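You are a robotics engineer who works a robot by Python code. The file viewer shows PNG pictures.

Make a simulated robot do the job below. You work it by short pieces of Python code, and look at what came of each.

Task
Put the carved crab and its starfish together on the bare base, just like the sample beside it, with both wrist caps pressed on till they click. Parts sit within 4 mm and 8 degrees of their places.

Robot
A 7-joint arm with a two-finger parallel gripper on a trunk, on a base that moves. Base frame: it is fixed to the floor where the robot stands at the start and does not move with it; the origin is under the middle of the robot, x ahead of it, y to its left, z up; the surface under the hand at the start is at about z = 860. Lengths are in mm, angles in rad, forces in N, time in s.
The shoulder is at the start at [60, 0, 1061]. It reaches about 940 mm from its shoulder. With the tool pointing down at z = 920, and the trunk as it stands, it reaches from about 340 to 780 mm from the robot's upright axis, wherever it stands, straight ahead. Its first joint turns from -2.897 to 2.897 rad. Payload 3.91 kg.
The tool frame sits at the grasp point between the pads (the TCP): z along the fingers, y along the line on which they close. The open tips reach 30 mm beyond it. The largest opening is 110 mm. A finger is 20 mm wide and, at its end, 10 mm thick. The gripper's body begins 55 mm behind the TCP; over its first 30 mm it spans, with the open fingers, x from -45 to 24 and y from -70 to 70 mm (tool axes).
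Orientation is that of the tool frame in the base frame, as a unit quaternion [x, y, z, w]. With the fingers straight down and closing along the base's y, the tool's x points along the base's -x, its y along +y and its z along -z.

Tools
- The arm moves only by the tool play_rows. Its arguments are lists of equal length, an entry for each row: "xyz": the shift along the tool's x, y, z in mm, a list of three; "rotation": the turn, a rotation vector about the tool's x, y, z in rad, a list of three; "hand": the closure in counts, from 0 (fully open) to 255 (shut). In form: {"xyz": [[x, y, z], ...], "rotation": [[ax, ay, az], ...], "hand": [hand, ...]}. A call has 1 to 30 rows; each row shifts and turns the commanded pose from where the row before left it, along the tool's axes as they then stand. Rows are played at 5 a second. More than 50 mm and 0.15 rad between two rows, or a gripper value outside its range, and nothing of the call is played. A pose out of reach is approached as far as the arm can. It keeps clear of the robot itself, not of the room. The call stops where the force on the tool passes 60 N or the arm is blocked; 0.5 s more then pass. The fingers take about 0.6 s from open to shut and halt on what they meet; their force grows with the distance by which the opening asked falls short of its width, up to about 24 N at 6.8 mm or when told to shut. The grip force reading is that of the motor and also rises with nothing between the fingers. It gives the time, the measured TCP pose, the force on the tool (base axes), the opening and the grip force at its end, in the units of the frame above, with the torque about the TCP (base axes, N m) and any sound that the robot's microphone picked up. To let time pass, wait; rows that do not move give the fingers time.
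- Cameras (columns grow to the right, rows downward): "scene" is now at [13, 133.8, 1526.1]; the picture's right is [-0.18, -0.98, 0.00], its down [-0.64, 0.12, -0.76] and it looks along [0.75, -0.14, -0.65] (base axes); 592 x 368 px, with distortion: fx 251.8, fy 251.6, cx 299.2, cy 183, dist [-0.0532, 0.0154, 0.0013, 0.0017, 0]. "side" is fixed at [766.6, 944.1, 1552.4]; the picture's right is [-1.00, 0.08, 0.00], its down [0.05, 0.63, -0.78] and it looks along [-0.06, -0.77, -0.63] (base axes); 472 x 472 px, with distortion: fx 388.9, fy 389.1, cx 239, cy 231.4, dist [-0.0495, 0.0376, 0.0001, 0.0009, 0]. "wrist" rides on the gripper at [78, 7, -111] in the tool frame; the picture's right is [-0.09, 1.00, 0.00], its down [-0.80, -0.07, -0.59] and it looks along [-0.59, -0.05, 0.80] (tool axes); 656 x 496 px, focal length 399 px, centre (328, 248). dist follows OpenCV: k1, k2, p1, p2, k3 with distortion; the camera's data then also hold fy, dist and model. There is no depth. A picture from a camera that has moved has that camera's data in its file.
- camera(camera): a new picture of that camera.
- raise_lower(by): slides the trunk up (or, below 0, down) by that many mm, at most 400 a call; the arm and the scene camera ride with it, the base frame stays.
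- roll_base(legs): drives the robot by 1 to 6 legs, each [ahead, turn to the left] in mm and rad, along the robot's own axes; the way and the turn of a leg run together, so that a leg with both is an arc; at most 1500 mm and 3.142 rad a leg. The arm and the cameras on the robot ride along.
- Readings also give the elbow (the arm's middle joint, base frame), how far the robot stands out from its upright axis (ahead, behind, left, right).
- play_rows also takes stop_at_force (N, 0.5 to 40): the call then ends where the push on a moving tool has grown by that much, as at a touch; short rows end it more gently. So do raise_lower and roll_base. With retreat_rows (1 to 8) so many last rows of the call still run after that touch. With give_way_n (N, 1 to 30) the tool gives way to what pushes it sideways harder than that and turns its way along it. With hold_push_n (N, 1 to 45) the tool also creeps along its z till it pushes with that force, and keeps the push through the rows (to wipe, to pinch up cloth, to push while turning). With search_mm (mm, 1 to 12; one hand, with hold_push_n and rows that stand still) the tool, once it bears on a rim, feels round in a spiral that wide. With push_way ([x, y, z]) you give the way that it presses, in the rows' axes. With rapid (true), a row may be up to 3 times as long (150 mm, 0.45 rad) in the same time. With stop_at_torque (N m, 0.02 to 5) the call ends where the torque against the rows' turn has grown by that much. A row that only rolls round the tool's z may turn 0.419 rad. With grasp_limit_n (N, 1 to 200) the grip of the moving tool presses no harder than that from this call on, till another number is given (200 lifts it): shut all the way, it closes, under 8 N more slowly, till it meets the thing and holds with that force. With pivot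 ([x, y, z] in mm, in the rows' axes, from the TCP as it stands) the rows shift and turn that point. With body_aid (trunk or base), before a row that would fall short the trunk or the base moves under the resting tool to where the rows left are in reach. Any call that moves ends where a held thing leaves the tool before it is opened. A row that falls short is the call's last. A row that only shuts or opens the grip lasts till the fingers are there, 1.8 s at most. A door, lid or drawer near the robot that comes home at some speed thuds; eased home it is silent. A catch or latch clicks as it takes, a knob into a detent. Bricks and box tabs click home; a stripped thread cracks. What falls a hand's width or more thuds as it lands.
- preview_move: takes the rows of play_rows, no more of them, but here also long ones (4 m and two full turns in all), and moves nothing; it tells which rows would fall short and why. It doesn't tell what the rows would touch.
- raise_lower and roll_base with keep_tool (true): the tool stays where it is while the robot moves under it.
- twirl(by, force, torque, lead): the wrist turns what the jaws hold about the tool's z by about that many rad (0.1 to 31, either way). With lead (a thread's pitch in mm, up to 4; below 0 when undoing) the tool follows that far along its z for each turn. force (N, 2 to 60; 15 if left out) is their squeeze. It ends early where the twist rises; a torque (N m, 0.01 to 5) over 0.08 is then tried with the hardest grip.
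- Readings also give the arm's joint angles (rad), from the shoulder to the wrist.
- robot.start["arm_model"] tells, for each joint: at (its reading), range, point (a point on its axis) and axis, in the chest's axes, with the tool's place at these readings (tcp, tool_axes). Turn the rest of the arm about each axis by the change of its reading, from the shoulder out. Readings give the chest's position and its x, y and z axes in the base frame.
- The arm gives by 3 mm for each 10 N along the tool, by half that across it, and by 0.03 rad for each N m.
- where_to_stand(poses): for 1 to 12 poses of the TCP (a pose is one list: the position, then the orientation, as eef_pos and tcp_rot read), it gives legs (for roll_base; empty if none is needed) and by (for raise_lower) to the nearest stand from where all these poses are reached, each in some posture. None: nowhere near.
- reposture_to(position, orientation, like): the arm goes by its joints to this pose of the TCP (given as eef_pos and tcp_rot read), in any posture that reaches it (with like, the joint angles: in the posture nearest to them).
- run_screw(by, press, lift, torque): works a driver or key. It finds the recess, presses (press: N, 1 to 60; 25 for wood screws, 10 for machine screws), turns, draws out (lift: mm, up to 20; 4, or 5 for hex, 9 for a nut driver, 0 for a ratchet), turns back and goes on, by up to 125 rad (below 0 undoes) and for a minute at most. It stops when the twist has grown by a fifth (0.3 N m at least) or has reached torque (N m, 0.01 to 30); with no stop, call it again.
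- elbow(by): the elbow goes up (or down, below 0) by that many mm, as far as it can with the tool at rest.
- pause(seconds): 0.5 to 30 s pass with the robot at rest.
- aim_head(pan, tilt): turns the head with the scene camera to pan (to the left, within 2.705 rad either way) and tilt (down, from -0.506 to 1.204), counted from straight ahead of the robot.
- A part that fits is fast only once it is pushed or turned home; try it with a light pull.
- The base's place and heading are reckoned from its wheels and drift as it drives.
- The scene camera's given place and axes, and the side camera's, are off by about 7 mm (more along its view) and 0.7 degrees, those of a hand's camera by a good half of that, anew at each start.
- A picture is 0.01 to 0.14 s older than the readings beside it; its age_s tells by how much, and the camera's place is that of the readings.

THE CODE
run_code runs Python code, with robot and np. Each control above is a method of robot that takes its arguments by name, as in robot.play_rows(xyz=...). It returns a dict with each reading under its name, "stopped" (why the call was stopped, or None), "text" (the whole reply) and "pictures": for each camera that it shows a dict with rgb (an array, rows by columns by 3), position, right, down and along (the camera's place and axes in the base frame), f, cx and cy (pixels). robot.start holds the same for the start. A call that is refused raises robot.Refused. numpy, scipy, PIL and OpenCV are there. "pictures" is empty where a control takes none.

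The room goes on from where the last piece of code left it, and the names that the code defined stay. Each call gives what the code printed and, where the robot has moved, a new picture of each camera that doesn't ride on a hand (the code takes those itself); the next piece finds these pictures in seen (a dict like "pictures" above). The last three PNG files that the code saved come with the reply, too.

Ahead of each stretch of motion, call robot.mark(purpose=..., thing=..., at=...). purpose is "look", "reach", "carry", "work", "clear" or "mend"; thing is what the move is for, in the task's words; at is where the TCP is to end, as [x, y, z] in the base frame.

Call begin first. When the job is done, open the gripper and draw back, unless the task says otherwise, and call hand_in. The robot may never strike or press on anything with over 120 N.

Request:
begin()

```text
The code runs in /workdir/runs/start0.
clock: 0.0
eef_pos: [435.8, -190.5, 1133.4]
tcp_rot: [0.0, 1.0, 0.0, 0.0]
ft_force: [0.3, 0.4, 0.6]
ft_torque: [0.01, -0.02, -0.02]
opening: 109.9
gripper_force: 0.1
joint angles: [0.019, 0.133, -0.496, 1.834, 0.068, 1.192, -0.536]
elbow: [143.7, -21.7, 1433.2]
trunk travel left (down, up): [-506.0, 104.0]
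robot x, y, heading: [1.0, -1.1, 0.004]
stands out: [489.0, 250.0, 258.0, 260.0]
chest position: [-0.8, 0.4, 1061.7]
chest axes: [[1.0, 0.0, 0.0], [0.0, 1.0, 0.0], [0.0, 0.0, 1.0]]
head pan, tilt: [-0.18, 0.709]
at 0 s; pictures: scene, side
```

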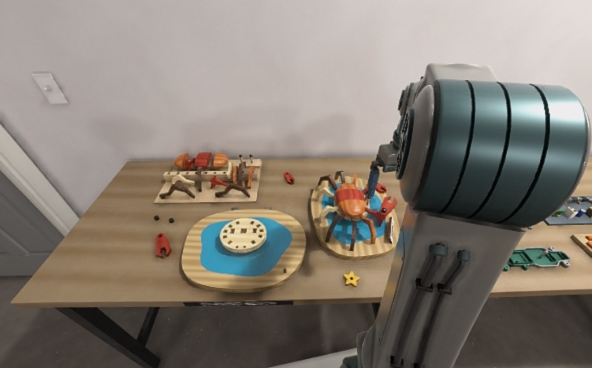

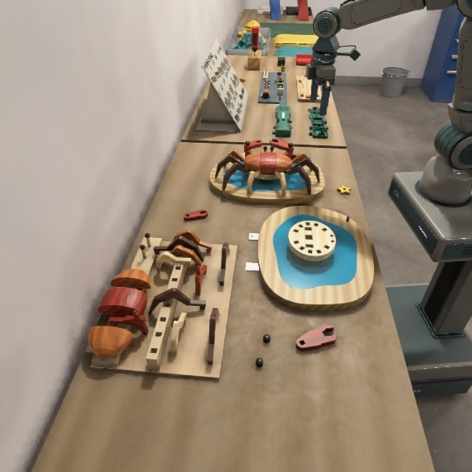

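```python
import cv2, os
from PIL import Image
print(os.getcwd())
print(robot.start.keys())
print(robot.start['arm_model'])
for k,p in robot.start['pictures'].items():
    print(k, {a:b for a,b in p.items() if a!='rgb'})
def save(rgb,name,box=None,s=1):
    im=Image.fromarray(rgb)
    if box: im=im.crop(box)
    if s!=1: im=im.resize((int(im.width*s),int(im.height*s)),Image.LANCZOS)
    im.save(name)
P=robot.start['pictures']
save(P['scene']['rgb'],'a.png',(130,130,430,320),4)
save(P['side']['rgb'],'b.png',(70,120,400,400),4)
w=robot.camera(camera='wrist')
print(w['text'])
save(w['pictures']['wrist']['rgb'],'c.png',None,2)
```

```text
/workdir/runs/start0
dict_keys(['stopped', 'text', 'clock', 'eef_pos', 'tcp_rot', 'ft_force', 'ft_torque', 'opening', 'gripper_force', 'joint angles', 'elbow', 'trunk travel left (down, up)', 'robot x, y, heading', 'stands out', 'chest position', 'chest axes', 'head pan, tilt', 'pictures', 'arm_model'])
{'at': [0.01868, 0.1323, -0.49567, 1.83452, 0.06754, 1.19119, -0.53547], 'range': [[-2.86234, 2.86234], [-1.46608, 2.05949], [-2.56563, 2.56563], [0.03491, 2.56563], [-2.86234, 2.86234], [-2.00713, 2.00713], [-3.00197, 3.00197]], 'point': [[60.0, 0.0, -159.9], [60.0, 0.0, 0.1], [75.0, -0.3, 113.1], [142.7, -19.6, 372.4], [245.5, -77.6, 365.9], [435.6, -190.4, 277.7], [435.6, -190.4, 207.7]], 'axis': [[0.0, 0.0, -1.0], [0.0186, 0.9998, 0.0], [0.1318, -0.0025, 0.9913], [0.4877, 0.8708, -0.0627], [0.7988, -0.474, -0.3705], [0.5103, 0.86, 0.0], [0.0, 0.0, -1.0]], 'slides': [False, False, False, False, False, False, False], 'tcp': [435.6, -190.4, 72.7], 'tool_axes': [[-1.0, 0.0001, 0.0], [0.0001, 1.0, 0.0], [0.0, 0.0, -1.0]]}
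scene {'position': array([  13. ,  133.8, 1526.1]), 'right': array([-0.1787, -0.9839,  0.    ]), 'down': array([-0.6398,  0.1162, -0.7597]), 'along': array([ 0.7474, -0.1358, -0.6503]), 'f': 251.8, 'cx': 299.2, 'cy': 183.0, 'fy': 251.6, 'dist': array([-0.0532,  0.0154,  0.0013,  0.0017,  0.    ]), 'model': 'radial', 'age_s': 0.026}
wrist {'position': array([ 356.2, -183.3, 1245.4]), 'right': array([ 0.0886,  0.9961, -0.0018]), 'down': array([ 0.801 , -0.0701,  0.5946]), 'along': array([ 0.5922, -0.054 , -0.804 ]), 'f': 398.6, 'cx': 328.0, 'cy': 248.0, 'age_s': 0.025}
side {'position': array([ 766.6,  944.1, 1552.4]), 'right': array([-0.9967,  0.0816,  0.    ]), 'down': array([ 0.0514,  0.628 , -0.7765]), 'along': array([-0.0633, -0.7739, -0.6301]), 'f': 388.9, 'cx': 239.0, 'cy': 231.4, 'fy': 389.1, 'dist': array([-0.0495,  0.0376,  0.0001,  0.0009,  0.    ]), 'model': 'radial', 'age_s': 0.05}
taken
at 0 s; pictures: a.png, b.png, c.png
```

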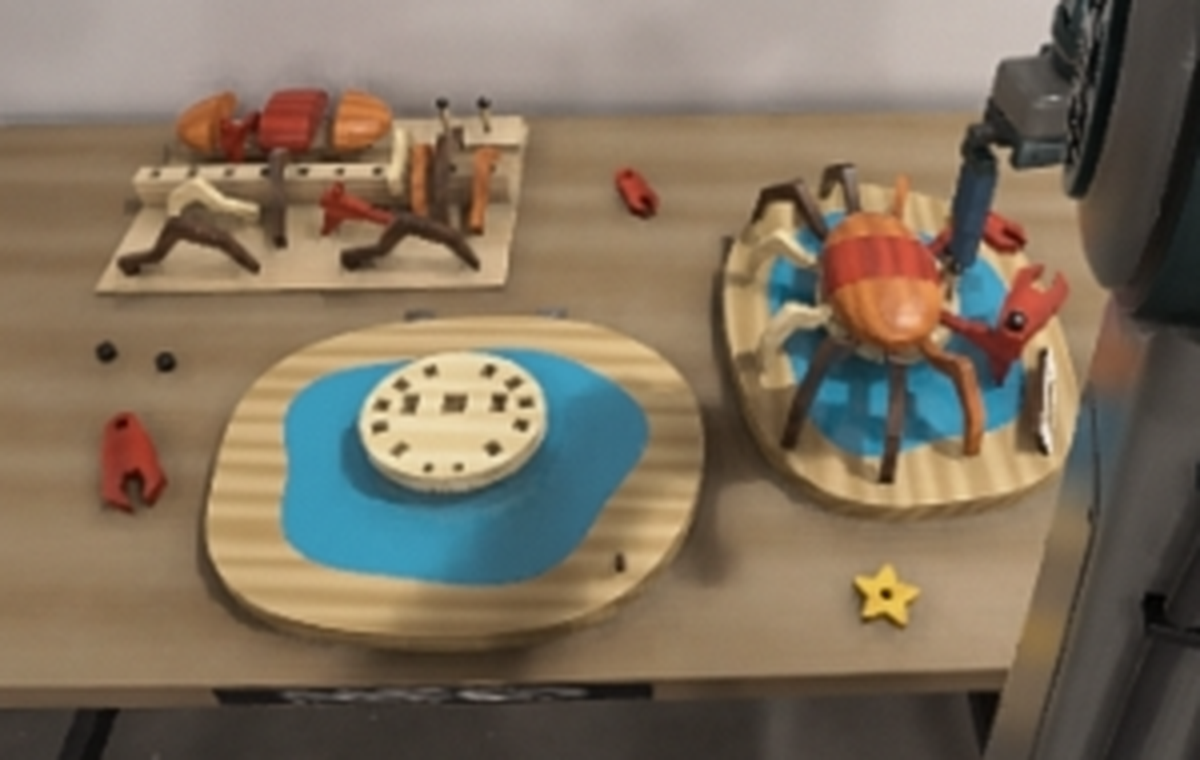

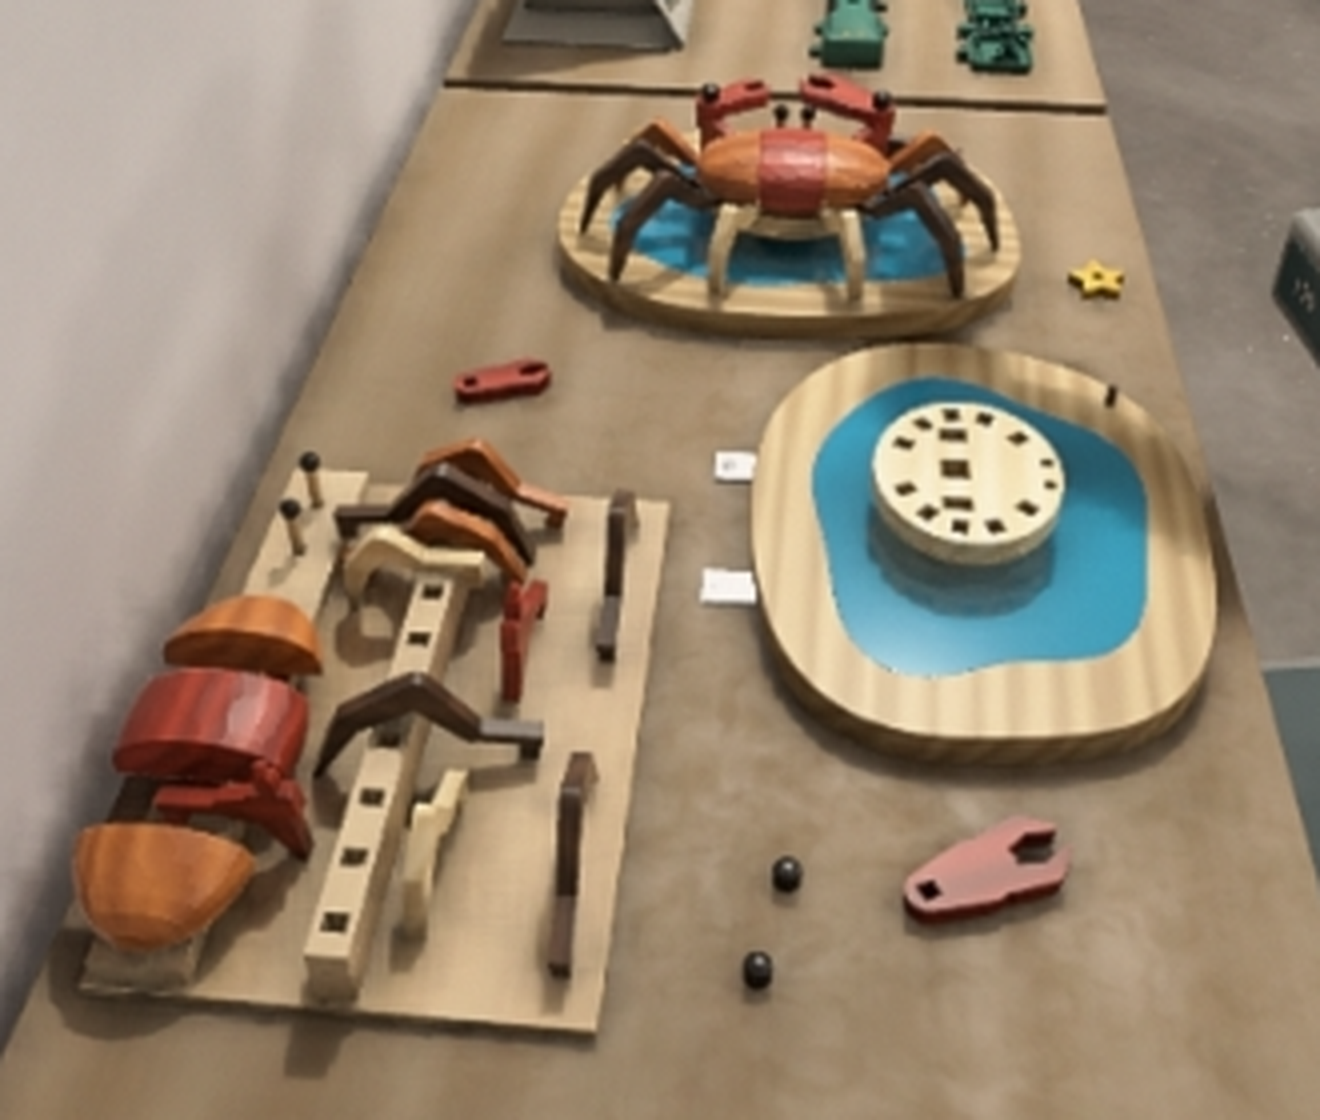

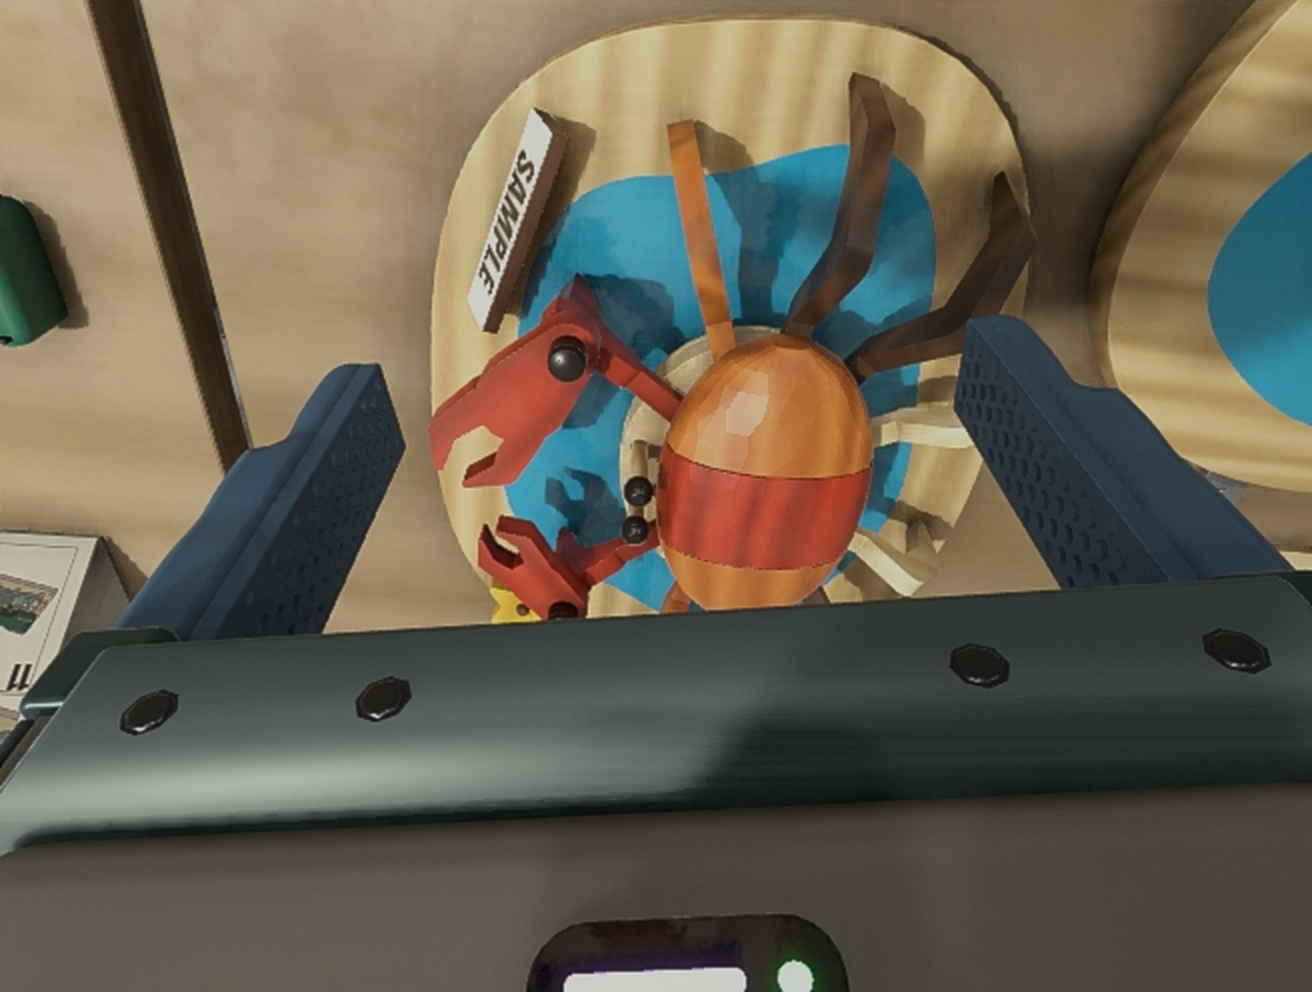

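```python
from scipy.spatial.transform import Rotation as Rot
import pickle
np.set_printoptions(precision=2,suppress=True,linewidth=160)
def grab(cam,n=1):
    ims=[]
    for i in range(n):
        r=robot.camera(camera=cam); p=r['pictures'][cam]; ims.append(p['rgb'].astype(float))
    p=dict(p); p['rgb']=np.clip(np.mean(ims,0)+.5,0,255).astype(np.uint8); p['cam']=cam
    p['r']={k:v for k,v in r.items() if k!='pictures'}
    return p
def Kd(p):
    K=np.array([[p['f'],0,p['cx']],[0,p.get('fy',p['f']),p['cy']],[0,0,1.]])
    return K,np.array(p.get('dist',np.zeros(5)),float)
def Rc(p):
    M=np.stack([p['right'],p['down'],p['along']],1); U,S,Vt=np.linalg.svd(M); return U@Vt
def ray(p,uv):
    K,d=Kd(p); n=cv2.undistortPoints(np.array(uv,float).reshape(-1,1,2),K,d).reshape(-1,2)
    v=np.c_[n,np.ones(len(n))]@Rc(p).T
    return v/np.linalg.norm(v,axis=1,keepdims=True)
def onz(p,uv,z):
    v=ray(p,uv); t=(z-p['position'][2])/v[:,2]; o=p['position']+v*t[:,None]
    return o[0] if np.ndim(uv)==1 else o
def proj(p,X):
    K,d=Kd(p); Xc=(np.array(X,float).reshape(-1,3)-p['position'])@Rc(p)
    uv=cv2.projectPoints(Xc,np.zeros(3),np.zeros(3),K,d)[0].reshape(-1,2)
    return uv[0] if np.ndim(X)==1 else uv
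def tri(*obs):
    A=np.zeros((3,3));b=np.zeros(3)
    for p,uv in obs:
        v=ray(p,uv)[0];M=np.eye(3)-np.outer(v,v);A+=M;b+=M@p['position']
    X=np.linalg.solve(A,b)
    return X,[np.round(proj(p,X)-np.array(uv),1) for p,uv in obs]
from PIL import ImageDraw
def view(p,name,box=None,s=2,pts=None,step=None,lines=None,gamma=1.0):
    rgb=p['rgb']
    if gamma!=1: rgb=(255*(rgb/255.)**gamma).astype(np.uint8)
    im=Image.fromarray(rgb); box=box or (0,0,im.width,im.height)
    box=tuple(int(b) for b in box)
    im=im.crop(box); im=im.resize((int(im.width*s),int(im.height*s)),Image.BICUBIC)
    d=ImageDraw.Draw(im)
    f=lambda u,v:((u-box[0]+.5)*s,(v-box[1]+.5)*s)
    step=step or (10 if s>=5 else 20 if s>=2.5 else 50)
    for u in range(-(-box[0]//step)*step,box[2],step):
        x=f(u,0)[0]; d.line([(x,0),(x,8)],fill=(255,255,0)); d.text((x+2,8),str(u),fill=(255,255,0))
    for v in range(-(-box[1]//step)*step,box[3],step):
        y=f(0,v)[1]; d.line([(0,y),(8,y)],fill=(255,255,0)); d.text((10,y-4),str(v),fill=(255,255,0))
    if pts is not None:
        for u,v in pts:
            x,y=f(u,v); d.line([(x-4,y),(x+4,y)],fill=(0,255,0)); d.line([(x,y-4),(x,y+4)],fill=(0,255,0))
    if lines is not None:
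        for L in lines:
            d.line([f(*q) for q in L],fill=(0,255,255))
    im.save(name); return im
S0=grab('scene',8); D0=grab('side',8); W0=grab('wrist',4)
print(S0['r']['clock'])
view(S0,'a.png',(140,140,320,300),7)
view(D0,'b.png',(80,215,250,390),7)
view(D0,'c.png',(195,125,385,325),6)
```

```text
Traceback (most recent call last):
  File "code2", line 56, in <module>
    print(S0['r']['clock'])
          ~~~~~~~^^^^^^^^^
KeyError: 'clock'
at 0 s; pictures: none, as the robot has not moved
```

```python
print(S0['r'])
view(S0,'a.png',(140,140,320,300),7)
view(D0,'b.png',(80,215,250,390),7)
view(D0,'c.png',(195,125,385,325),6)
```

```text
{'stopped': None, 'text': 'taken', 'taken': ''}
at 0 s; pictures: a.png, b.png, c.png
```

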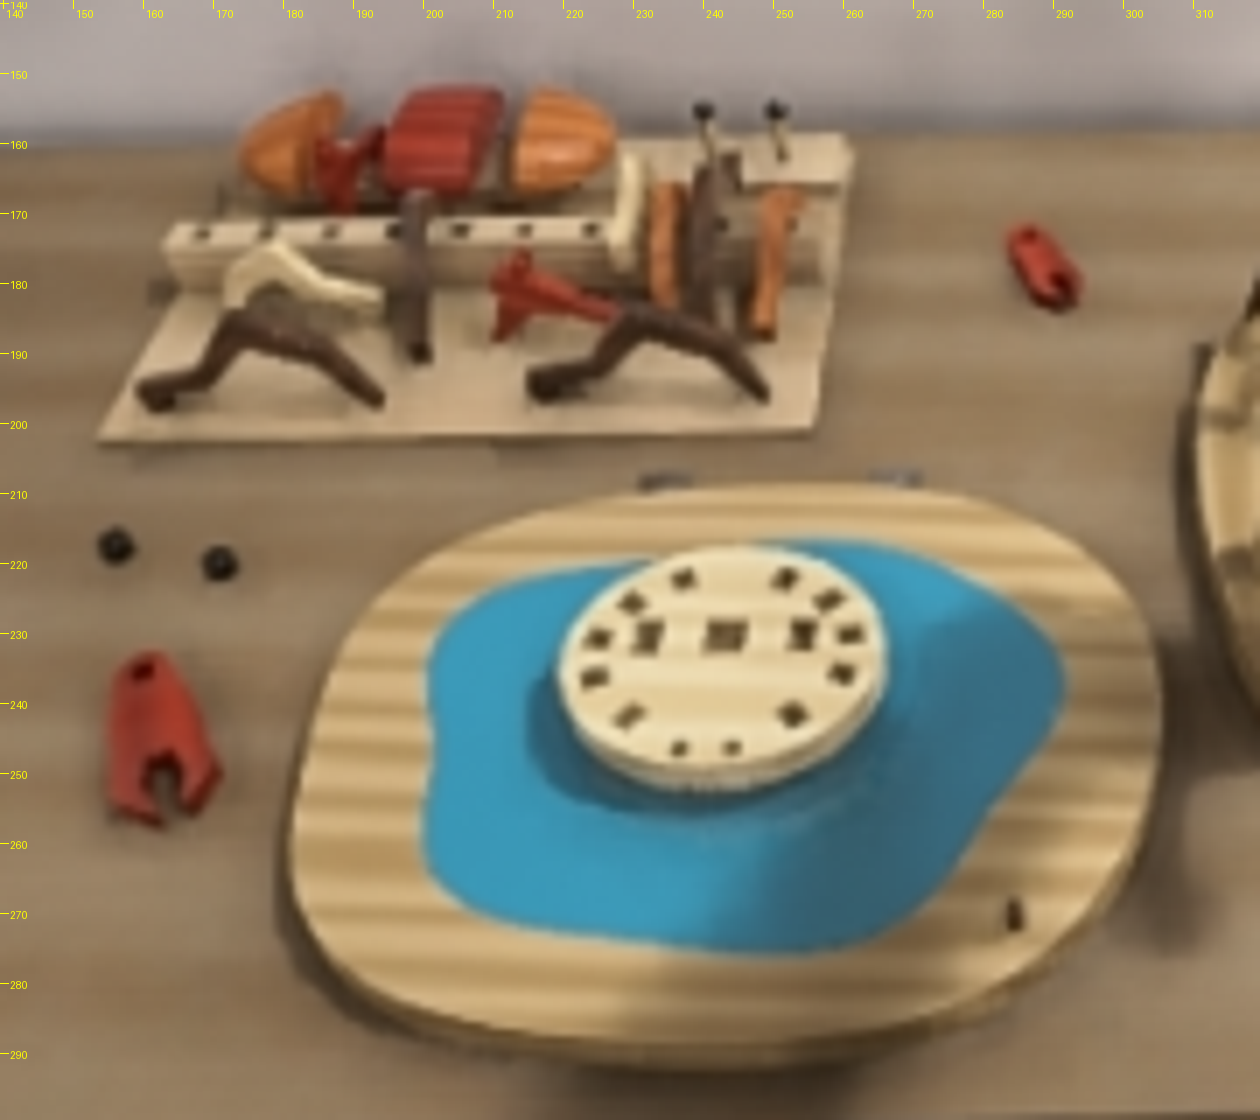

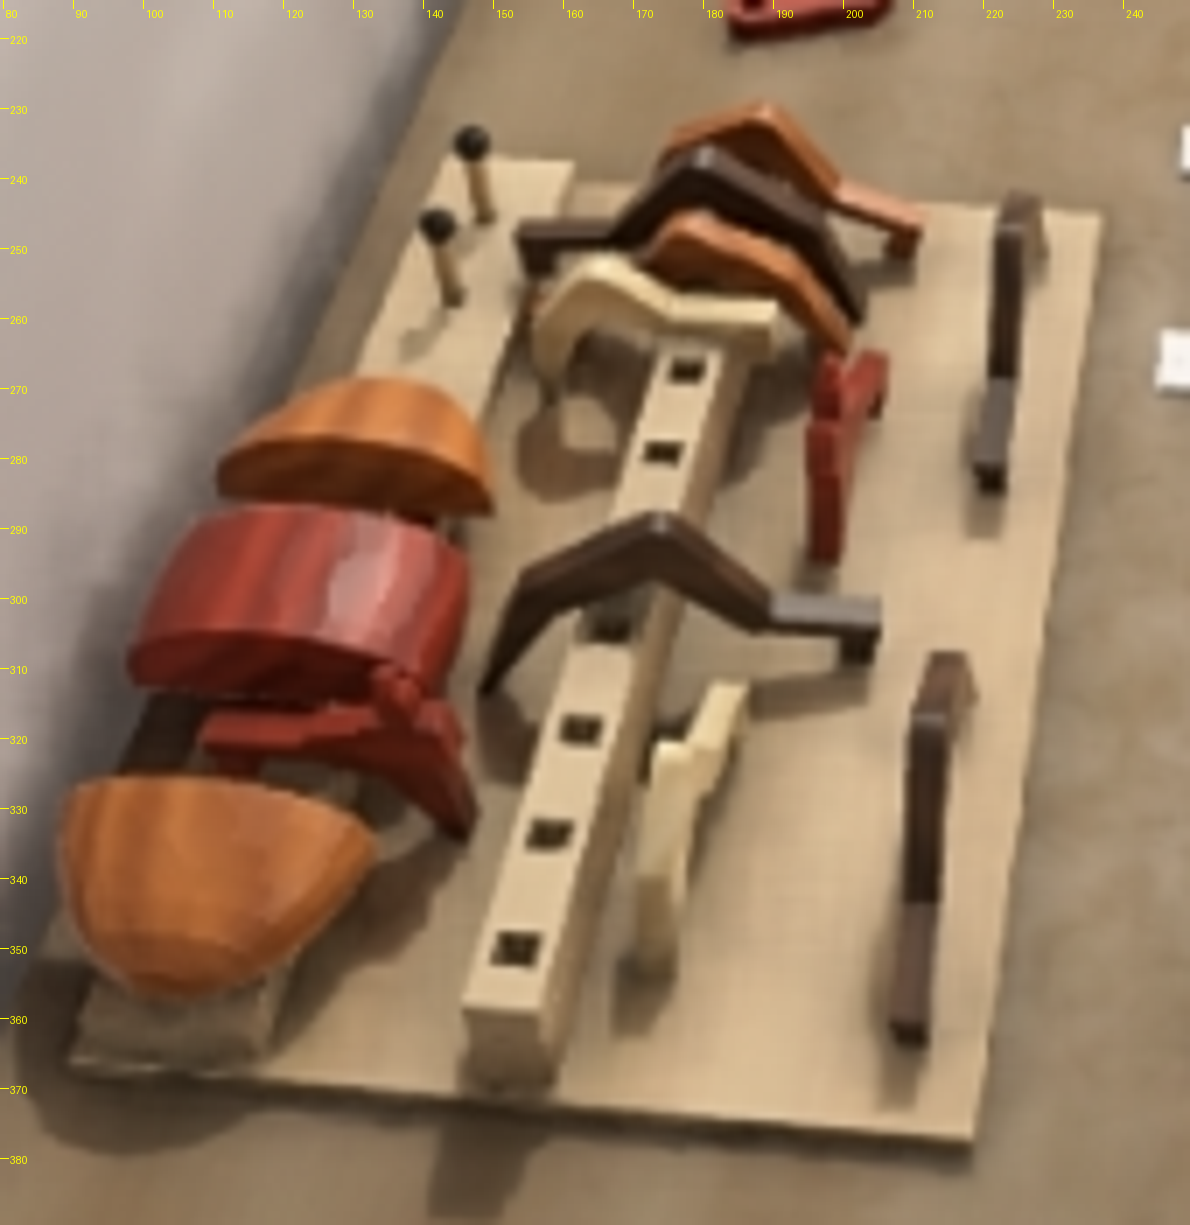

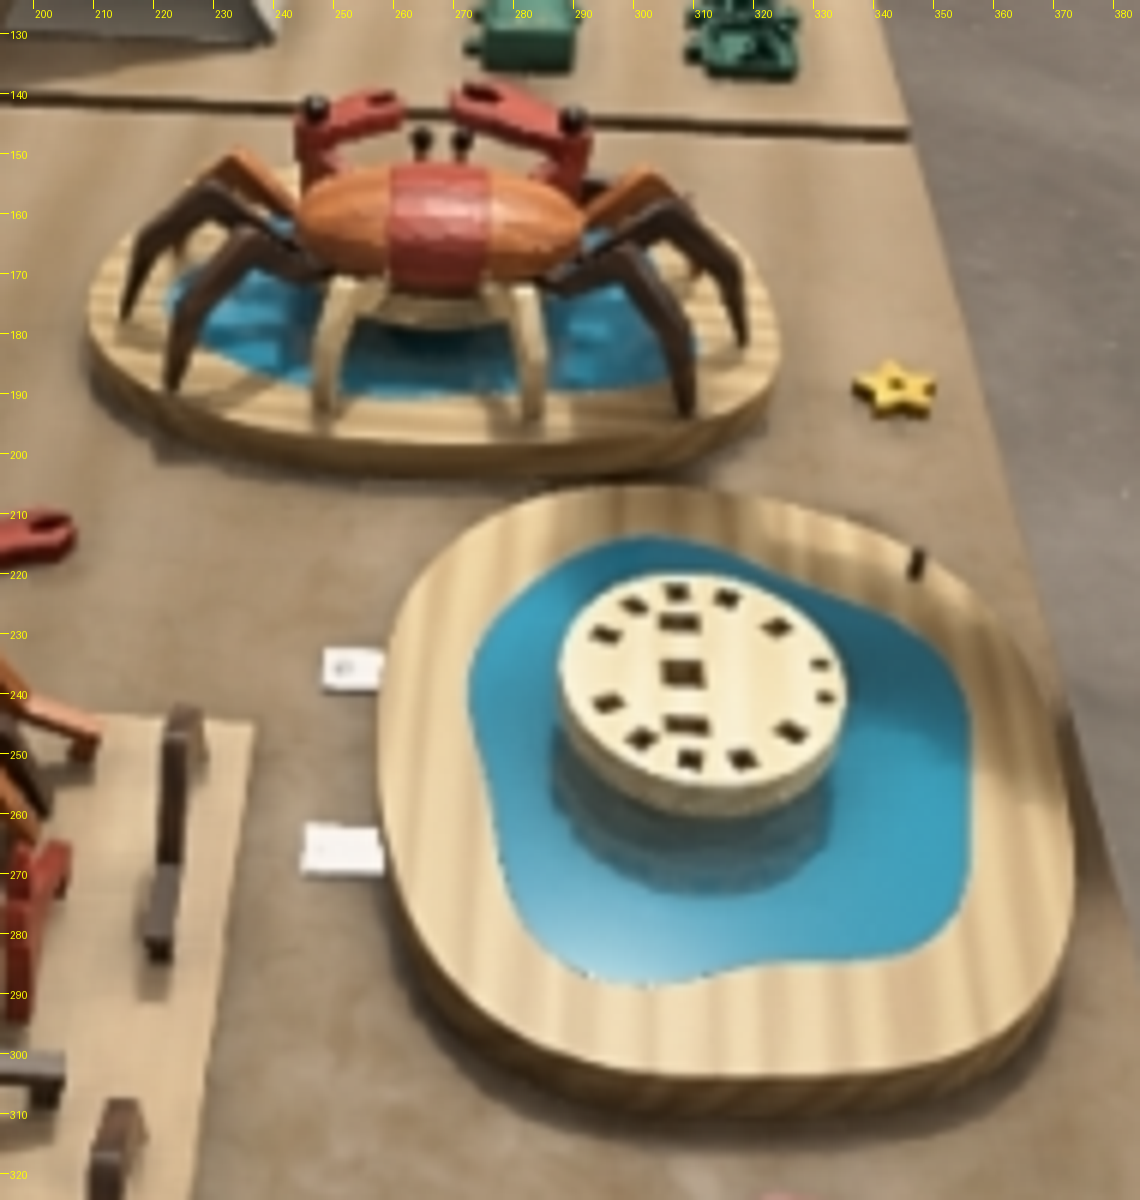

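```python
pairs={
'cap1':((155.8,217.5),(259.0,362.0)),
'cap2':((170.7,220.0),(266.3,338.0)),
'centre hole':((243,230.3),(308.3,236.6)),
'eyeholeL':((236.5,246.3),(332,240.4)),
'eyeholeR':((244,246.3),(331,235)),
'starpeg base':((284.5,272),(347,220.5)),
'star':((351.3,278),(343.7,188.3)),
'tray near-left':((153.3,202.5),(218.3,377)),
'tray near-right':((255.5,200.5),(236.5,245)),
'tray far-right':((260,158.7),(143.5,237)),
'eye1':((240,155.3),(142,246.7)),
'eye2':((250.3,155.3),(146.8,235)),
'rack h1':((168.3,172.8),(153,350)),
'rack h3':((186.8,172.6),(162.3,318.7)),
'rack h7':((224,172.2),(177.3,267.3)),
'bigclaw hole':((159.7,235),(302.2,342)),
'legA peg':((161.5,197),(209.3,362)),
'legA tip':((193.5,197),(218,313)),
'legA knee':((174,184.5),(212,317)),
'legB knee':((229.5,183.5),(223.5,247)),
'legB peg':((217,196),(221,283)),
'legC knee':((199,172),(173.5,288.5)),
'legC peg':((199.3,190),(202,307)),
}
for k,(a,b) in pairs.items():
    X,e=tri((S0,a),(D0,b)); print(k,X,e)
view(S0,'a.png',(295,155,410,295),8)
view(W0,'b.png',(200,0,540,320),4)
view(D0,'c.png',(170,190,350,380),6)
```

```text
cap1 [685.9  523.42 867.66] [array([ 1.8, -2.1]), array([3.5, 3.1])]
cap2 [664.26 468.13 867.54] [array([ 1.6, -2. ]), array([3.1, 2.8])]
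centre hole [526.99 211.88 921.87] [array([ 1.1, -1.8]), array([1.8, 1.7])]
eyeholeL [470.87 231.12 922.01] [array([ 1.2, -1.9]), array([1.9, 1.6])]
eyeholeR [467.59 209.79 921.56] [array([ 1.2, -1.9]), array([1.8, 1.7])]
starpeg base [387.94 104.98 883.74] [array([ 1. , -1.7]), array([1.4, 1.3])]
star [342.24 -76.19 872.71] [array([ 0.8, -1.7]), array([1.1, 1.1])]
tray near-left [766.91 551.07 869.05] [array([ 1.8, -2.1]), array([3.7, 3.7])]
tray near-right [705.76 170.96 870.02] [array([ 0.8, -1.6]), array([1.6, 1.9])]
tray far-right [951.96 138.02 886.48] [array([ 0.6, -1.4]), array([1.4, 2.1])]
eye1 [940.77 220.44 923.08] [array([ 0.6, -1.5]), array([1.7, 2.4])]
eye2 [933.38 176.68 923.03] [array([ 0.7, -1.6]), array([1.7, 2.5])]
rack h1 [889.18 509.18 910.4 ] [array([ 1.2, -1.9]), array([3. , 3.5])]
rack h3 [877.12 434.72 909.63] [array([ 1. , -1.8]), array([2.6, 3.1])]
rack h7 [852.82 285.64 909.06] [array([ 0.9, -1.8]), array([2.1, 2.7])]
bigclaw hole [593.93 487.76 874.86] [array([ 1.6, -1.8]), array([2.8, 2.3])]
legA peg [783.33 522.32 877.19] [array([ 1.6, -2.1]), array([3.4, 3.5])]
legA tip [762.36 401.23 875.75] [array([ 1.3, -1.9]), array([2.7, 2.9])]
legA knee [775.16 457.75 935.26] [array([ 1.2, -1.7]), array([2.6, 2.8])]
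legB knee [742.01 255.22 937.92] [array([ 1., -2.]), array([2.1, 2.7])]
legB peg [751.88 312.83 876.11] [array([ 1.1, -2. ]), array([2.4, 2.7])]
legC knee [851.88 376.47 929.37] [array([ 1.6, -3. ]), array([3.9, 4.7])]
legC peg [797.13 383.41 877.81] [array([ 1.1, -1.9]), array([2.5, 2.9])]
at 0 s; pictures: a.png, b.png, c.png
```

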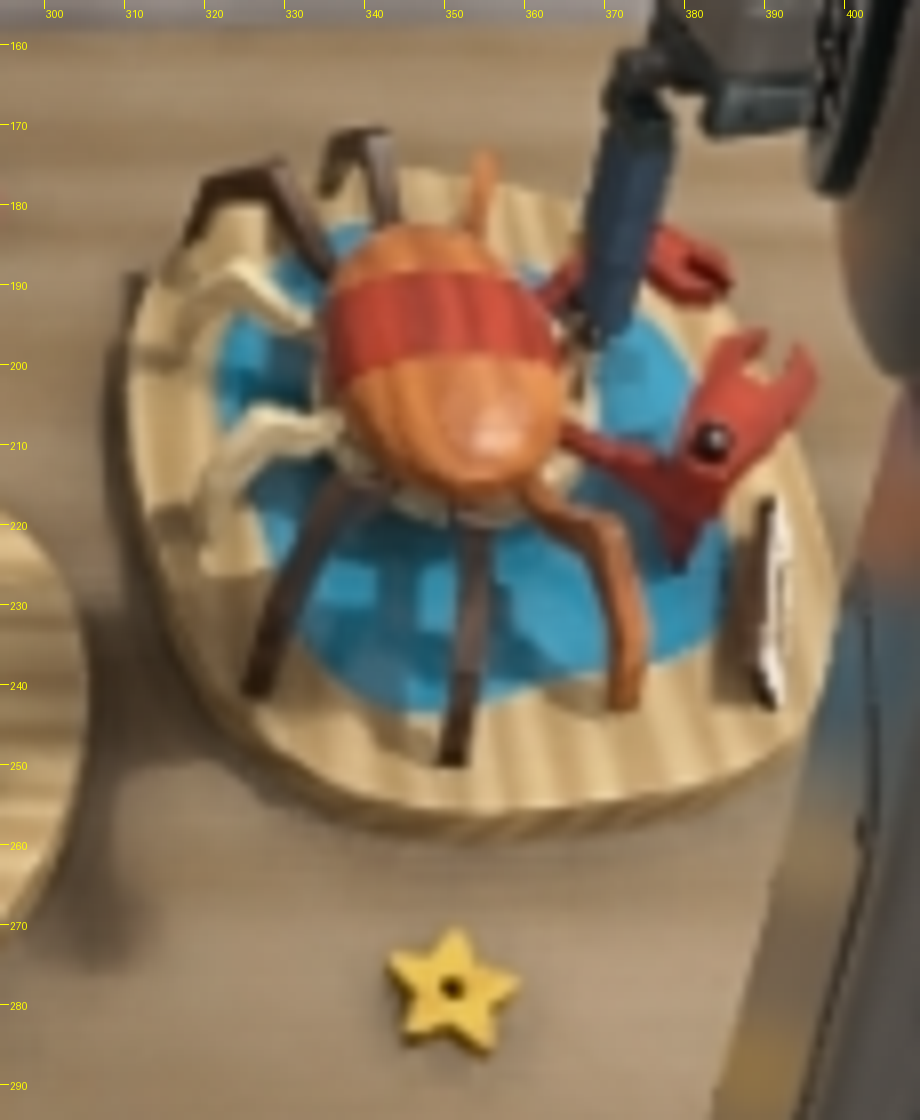

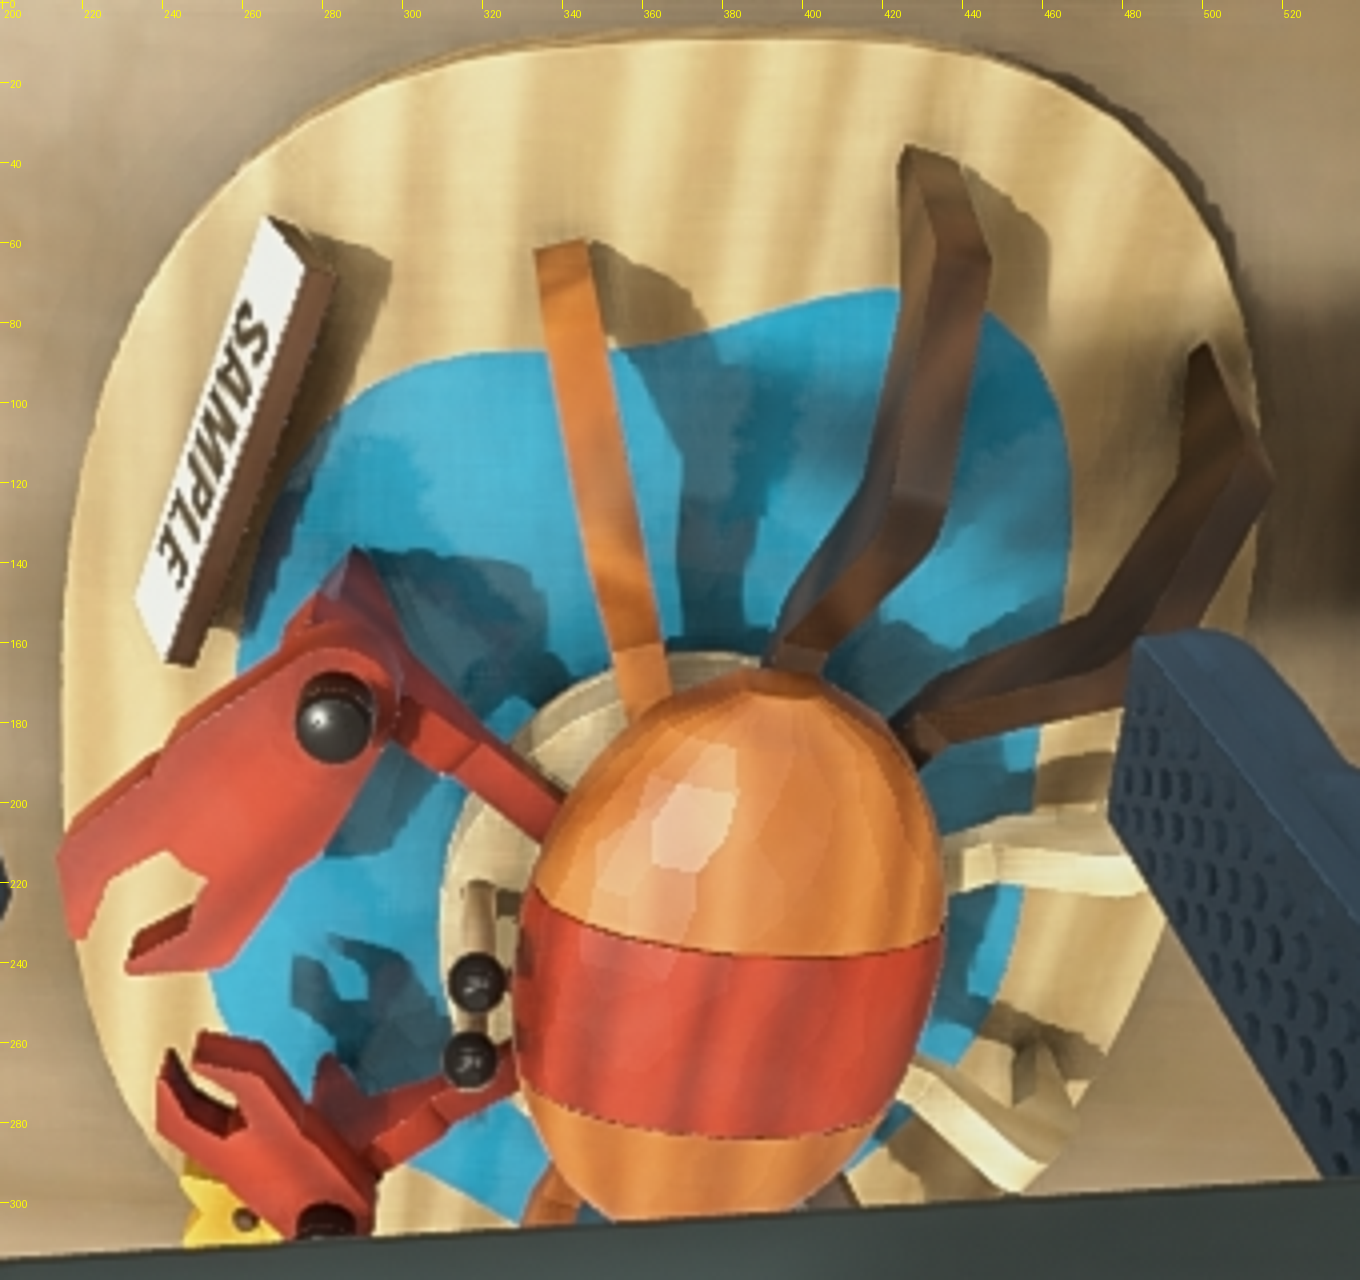

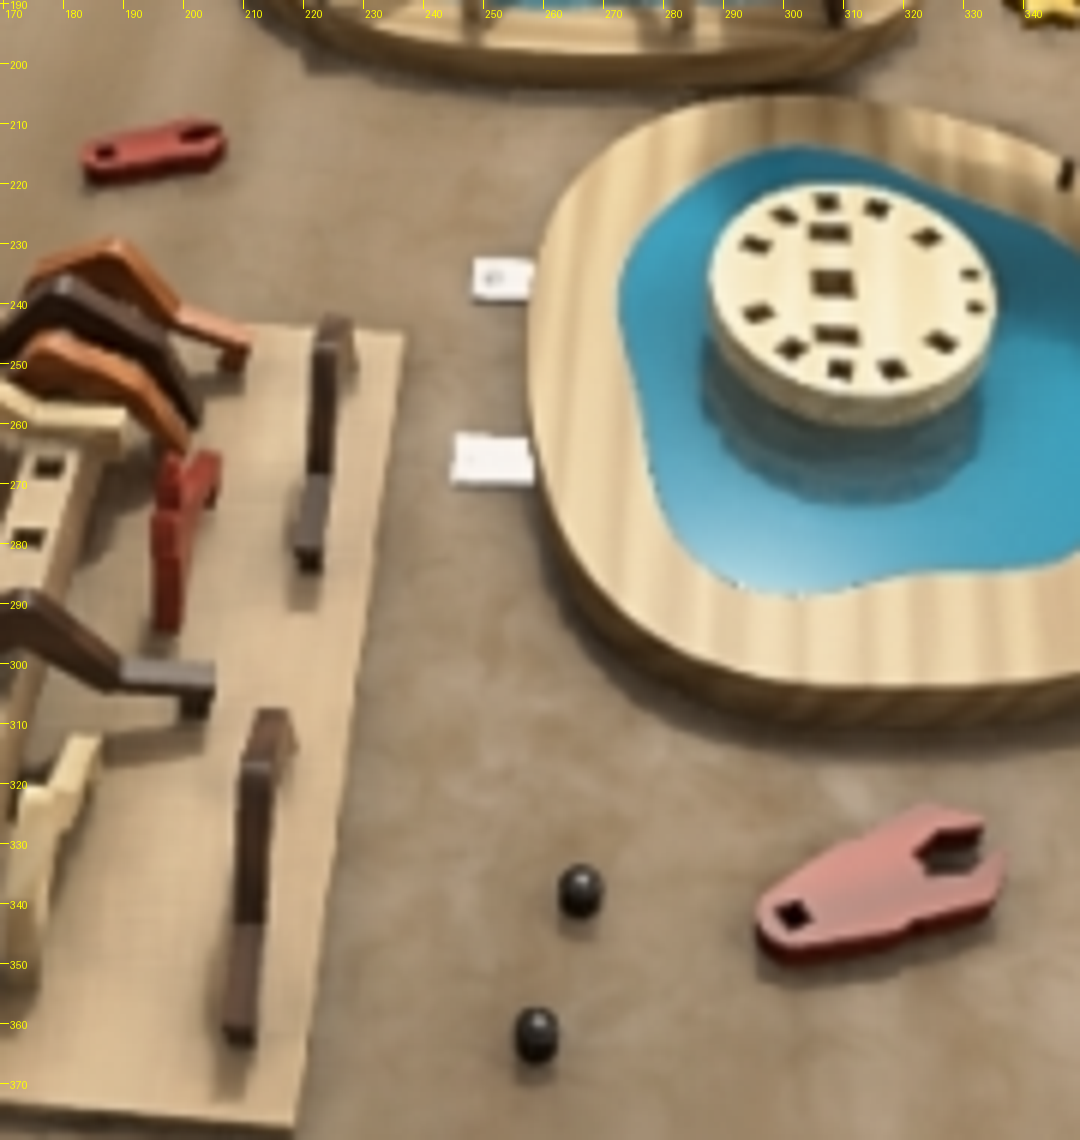

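```python
print(onz(S0,[(12,303),(200,302),(380,299),(128,160),(400,158)],860))
print(onz(D0,[(346,146),(421,470),(182,141),(31,470)],860))
view(D0,'a.png',(330,60,472,420),4)
view(W0,'b.png',(225,250,315,320),12)
def qdown(yaw,lean=0,leandir=0):
    R=Rot.from_euler('z',yaw)*Rot.from_quat([0,1,0,0])
    ax=np.array([np.sin(leandir),-np.cos(leandir),0])
    return (Rot.from_rotvec(ax*lean)*R)
def pose(p,R): return list(map(float,p))+list(map(float,R.as_quat()))
ps=[pose((527,212,960),qdown(0)),pose((935,200,915),qdown(0)),pose((960,480,930),qdown(0)),pose((594,488,890),qdown(0))]
print(robot.where_to_stand(poses=ps)['text'])
ps=[pose((527,212,960),qdown(0)),pose((850,376,930),qdown(0)),pose((594,488,890),qdown(0))]
print(robot.where_to_stand(poses=ps)['text'])
ps=[pose((342,-76,890),qdown(0)),pose((388,105,915),qdown(0))]
print(robot.where_to_stand(poses=ps)['text'])
```

```text
[[ 429.03  848.72  860.  ]
 [ 348.18  340.85  860.  ]
 [ 272.   -131.97  860.  ]
 [1086.81  755.94  860.  ]
 [ 871.21 -497.48  860.  ]]
[[ 238.09 -398.95  860.  ]
 [ 452.97  730.1   860.  ]
 [ 876.69 -493.76  860.  ]
 [1084.51  679.07  860.  ]]
legs: [[0.0, 0.785], [530.3, 0.0], [0.0, -0.785]]
by: -200.0
legs: [[0.0, 0.244], [309.2, 0.0], [0.0, -0.244]]
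by: -100.0
legs: []
by: 0.0
at 0 s; pictures: scene, side, a.png, b.png
```

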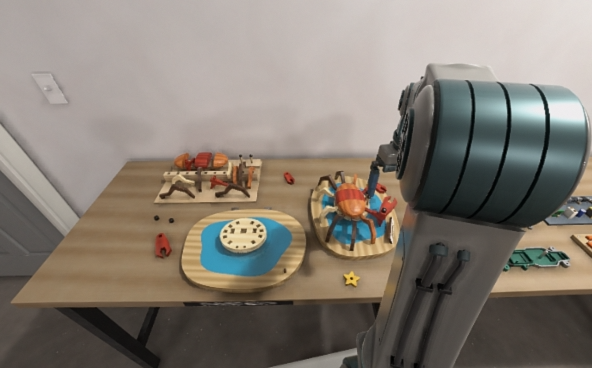

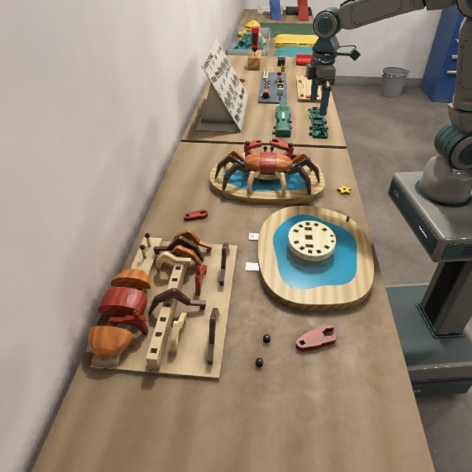

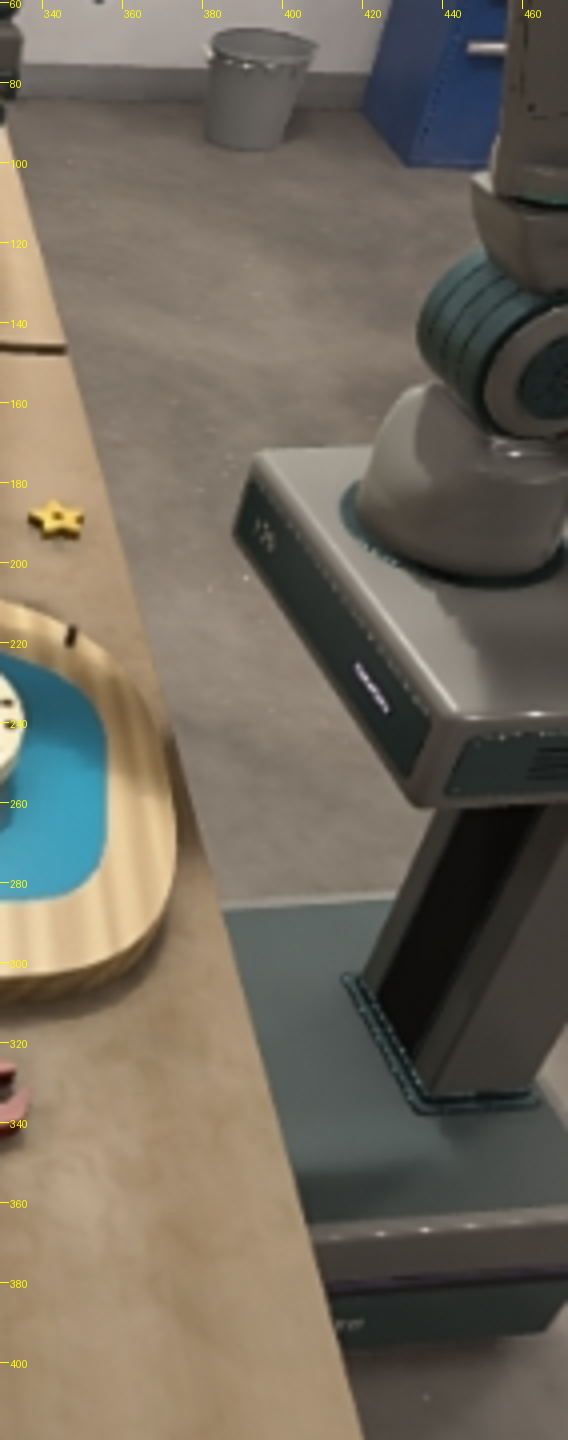

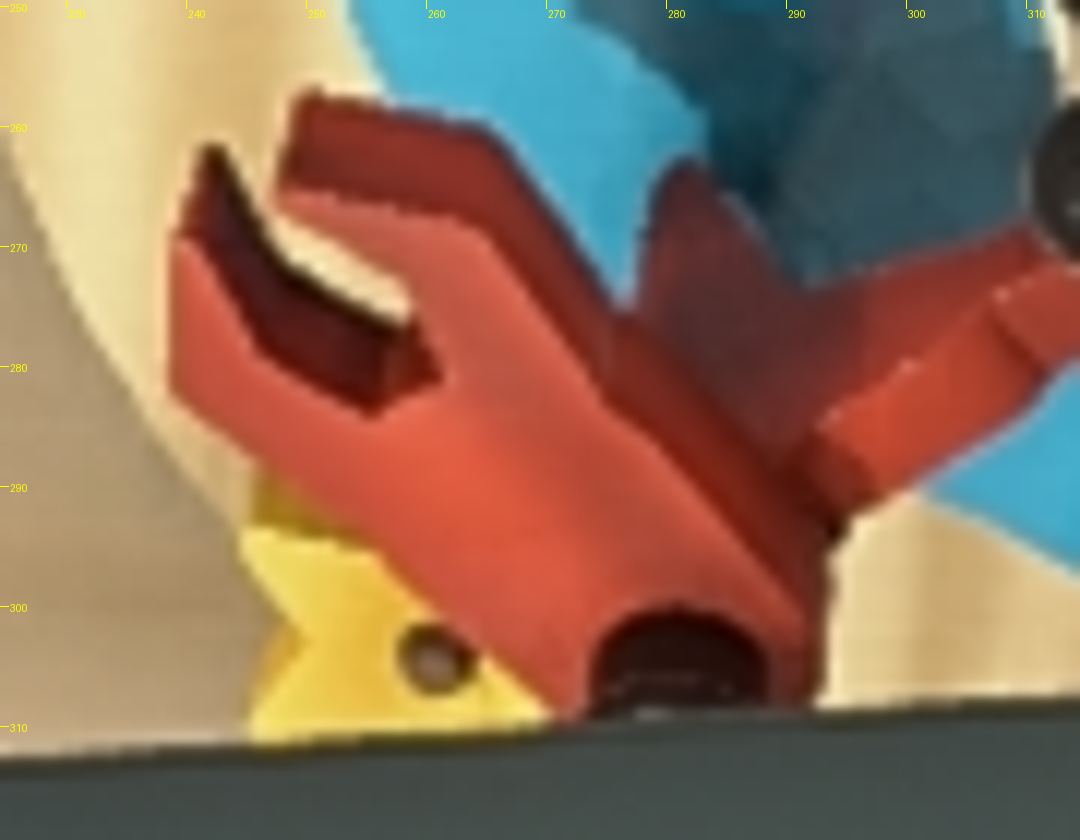

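```python
for z in (880,900): print(z,onz(D0,[(393,172),(444,238)],z))
for z in (800,820,840): print(z,onz(D0,[(388,193),(434,261)],z))
for z in (200,250,300): print(z,onz(D0,[(416,303),(434,336),(463,335),(386,287),(407,365)],z))
AM=robot.start['arm_model']
q0=np.array(AM['at']);PT=np.array(AM['point']);AX=np.array(AM['axis']);AX/=np.linalg.norm(AX,axis=1,keepdims=True)
def fk(q):
    R=np.eye(3);t=np.zeros(3);pts=[]
    for i in range(7):
        pts.append(R@PT[i]+t)
        Ri=Rot.from_rotvec(AX[i]*(q[i]-q0[i])).as_matrix()
        t=R@(PT[i]-Ri@PT[i])+t; R=R@Ri
    return R@np.array(AM['tcp'])+t, R@np.array(AM['tool_axes']).T, np.array(pts)
print(fk(np.zeros(7)))
print(np.linalg.norm(PT[3]-PT[1]),np.linalg.norm(PT[5]-PT[3]))
```

```text
880 [[ 149.7  -159.16  880.  ]
 [ 146.98  191.9   880.  ]]
900 [[ 168.05 -126.35  900.  ]
 [ 165.41  214.27  900.  ]]
800 [[ 150.87 -150.99  800.  ]
 [ 151.72  197.48  800.  ]]
820 [[ 167.24 -121.88  820.  ]
 [ 168.07  217.33  820.  ]]
840 [[183.61 -92.77 840.  ]
 [184.41 237.17 840.  ]]
200 [[-126.46 -138.6   200.  ]
 [-124.86   40.84  200.  ]
 [-249.34   46.88  200.  ]
 [ -26.41 -245.69  200.  ]
 [  44.29  161.92  200.  ]]
250 [[ -93.45  -98.57  250.  ]
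 [ -91.9    74.24  250.  ]
 [-211.77   80.05  250.  ]
 [   2.9  -201.7   250.  ]
 [  70.99  190.83  250.  ]]
300 [[ -60.43  -58.54  300.  ]
 [ -58.94  107.63  300.  ]
 [-174.21  113.22  300.  ]
 [  32.22 -157.71  300.  ]
 [  97.7   219.75  300.  ]]
(array([ 60.07,  -0.  , 935.11]), array([[ 1., -0.,  0.],
       [ 0.,  1.,  0.],
       [-0., -0.,  1.]]), array([[  60.  ,    0.  , -159.9 ],
       [  60.  ,    0.  ,    0.1 ],
       [  59.97,   -0.02,  114.09],
       [  97.78,   -0.06,  380.1 ],
       [  60.01,   -0.03,  492.12],
       [  60.05,   -0.01,  730.11],
       [  60.05,   -0.01,  800.11]]))
381.8779124275191 352.03854902552933
at 0 s; pictures: none, as the robot has not moved
```

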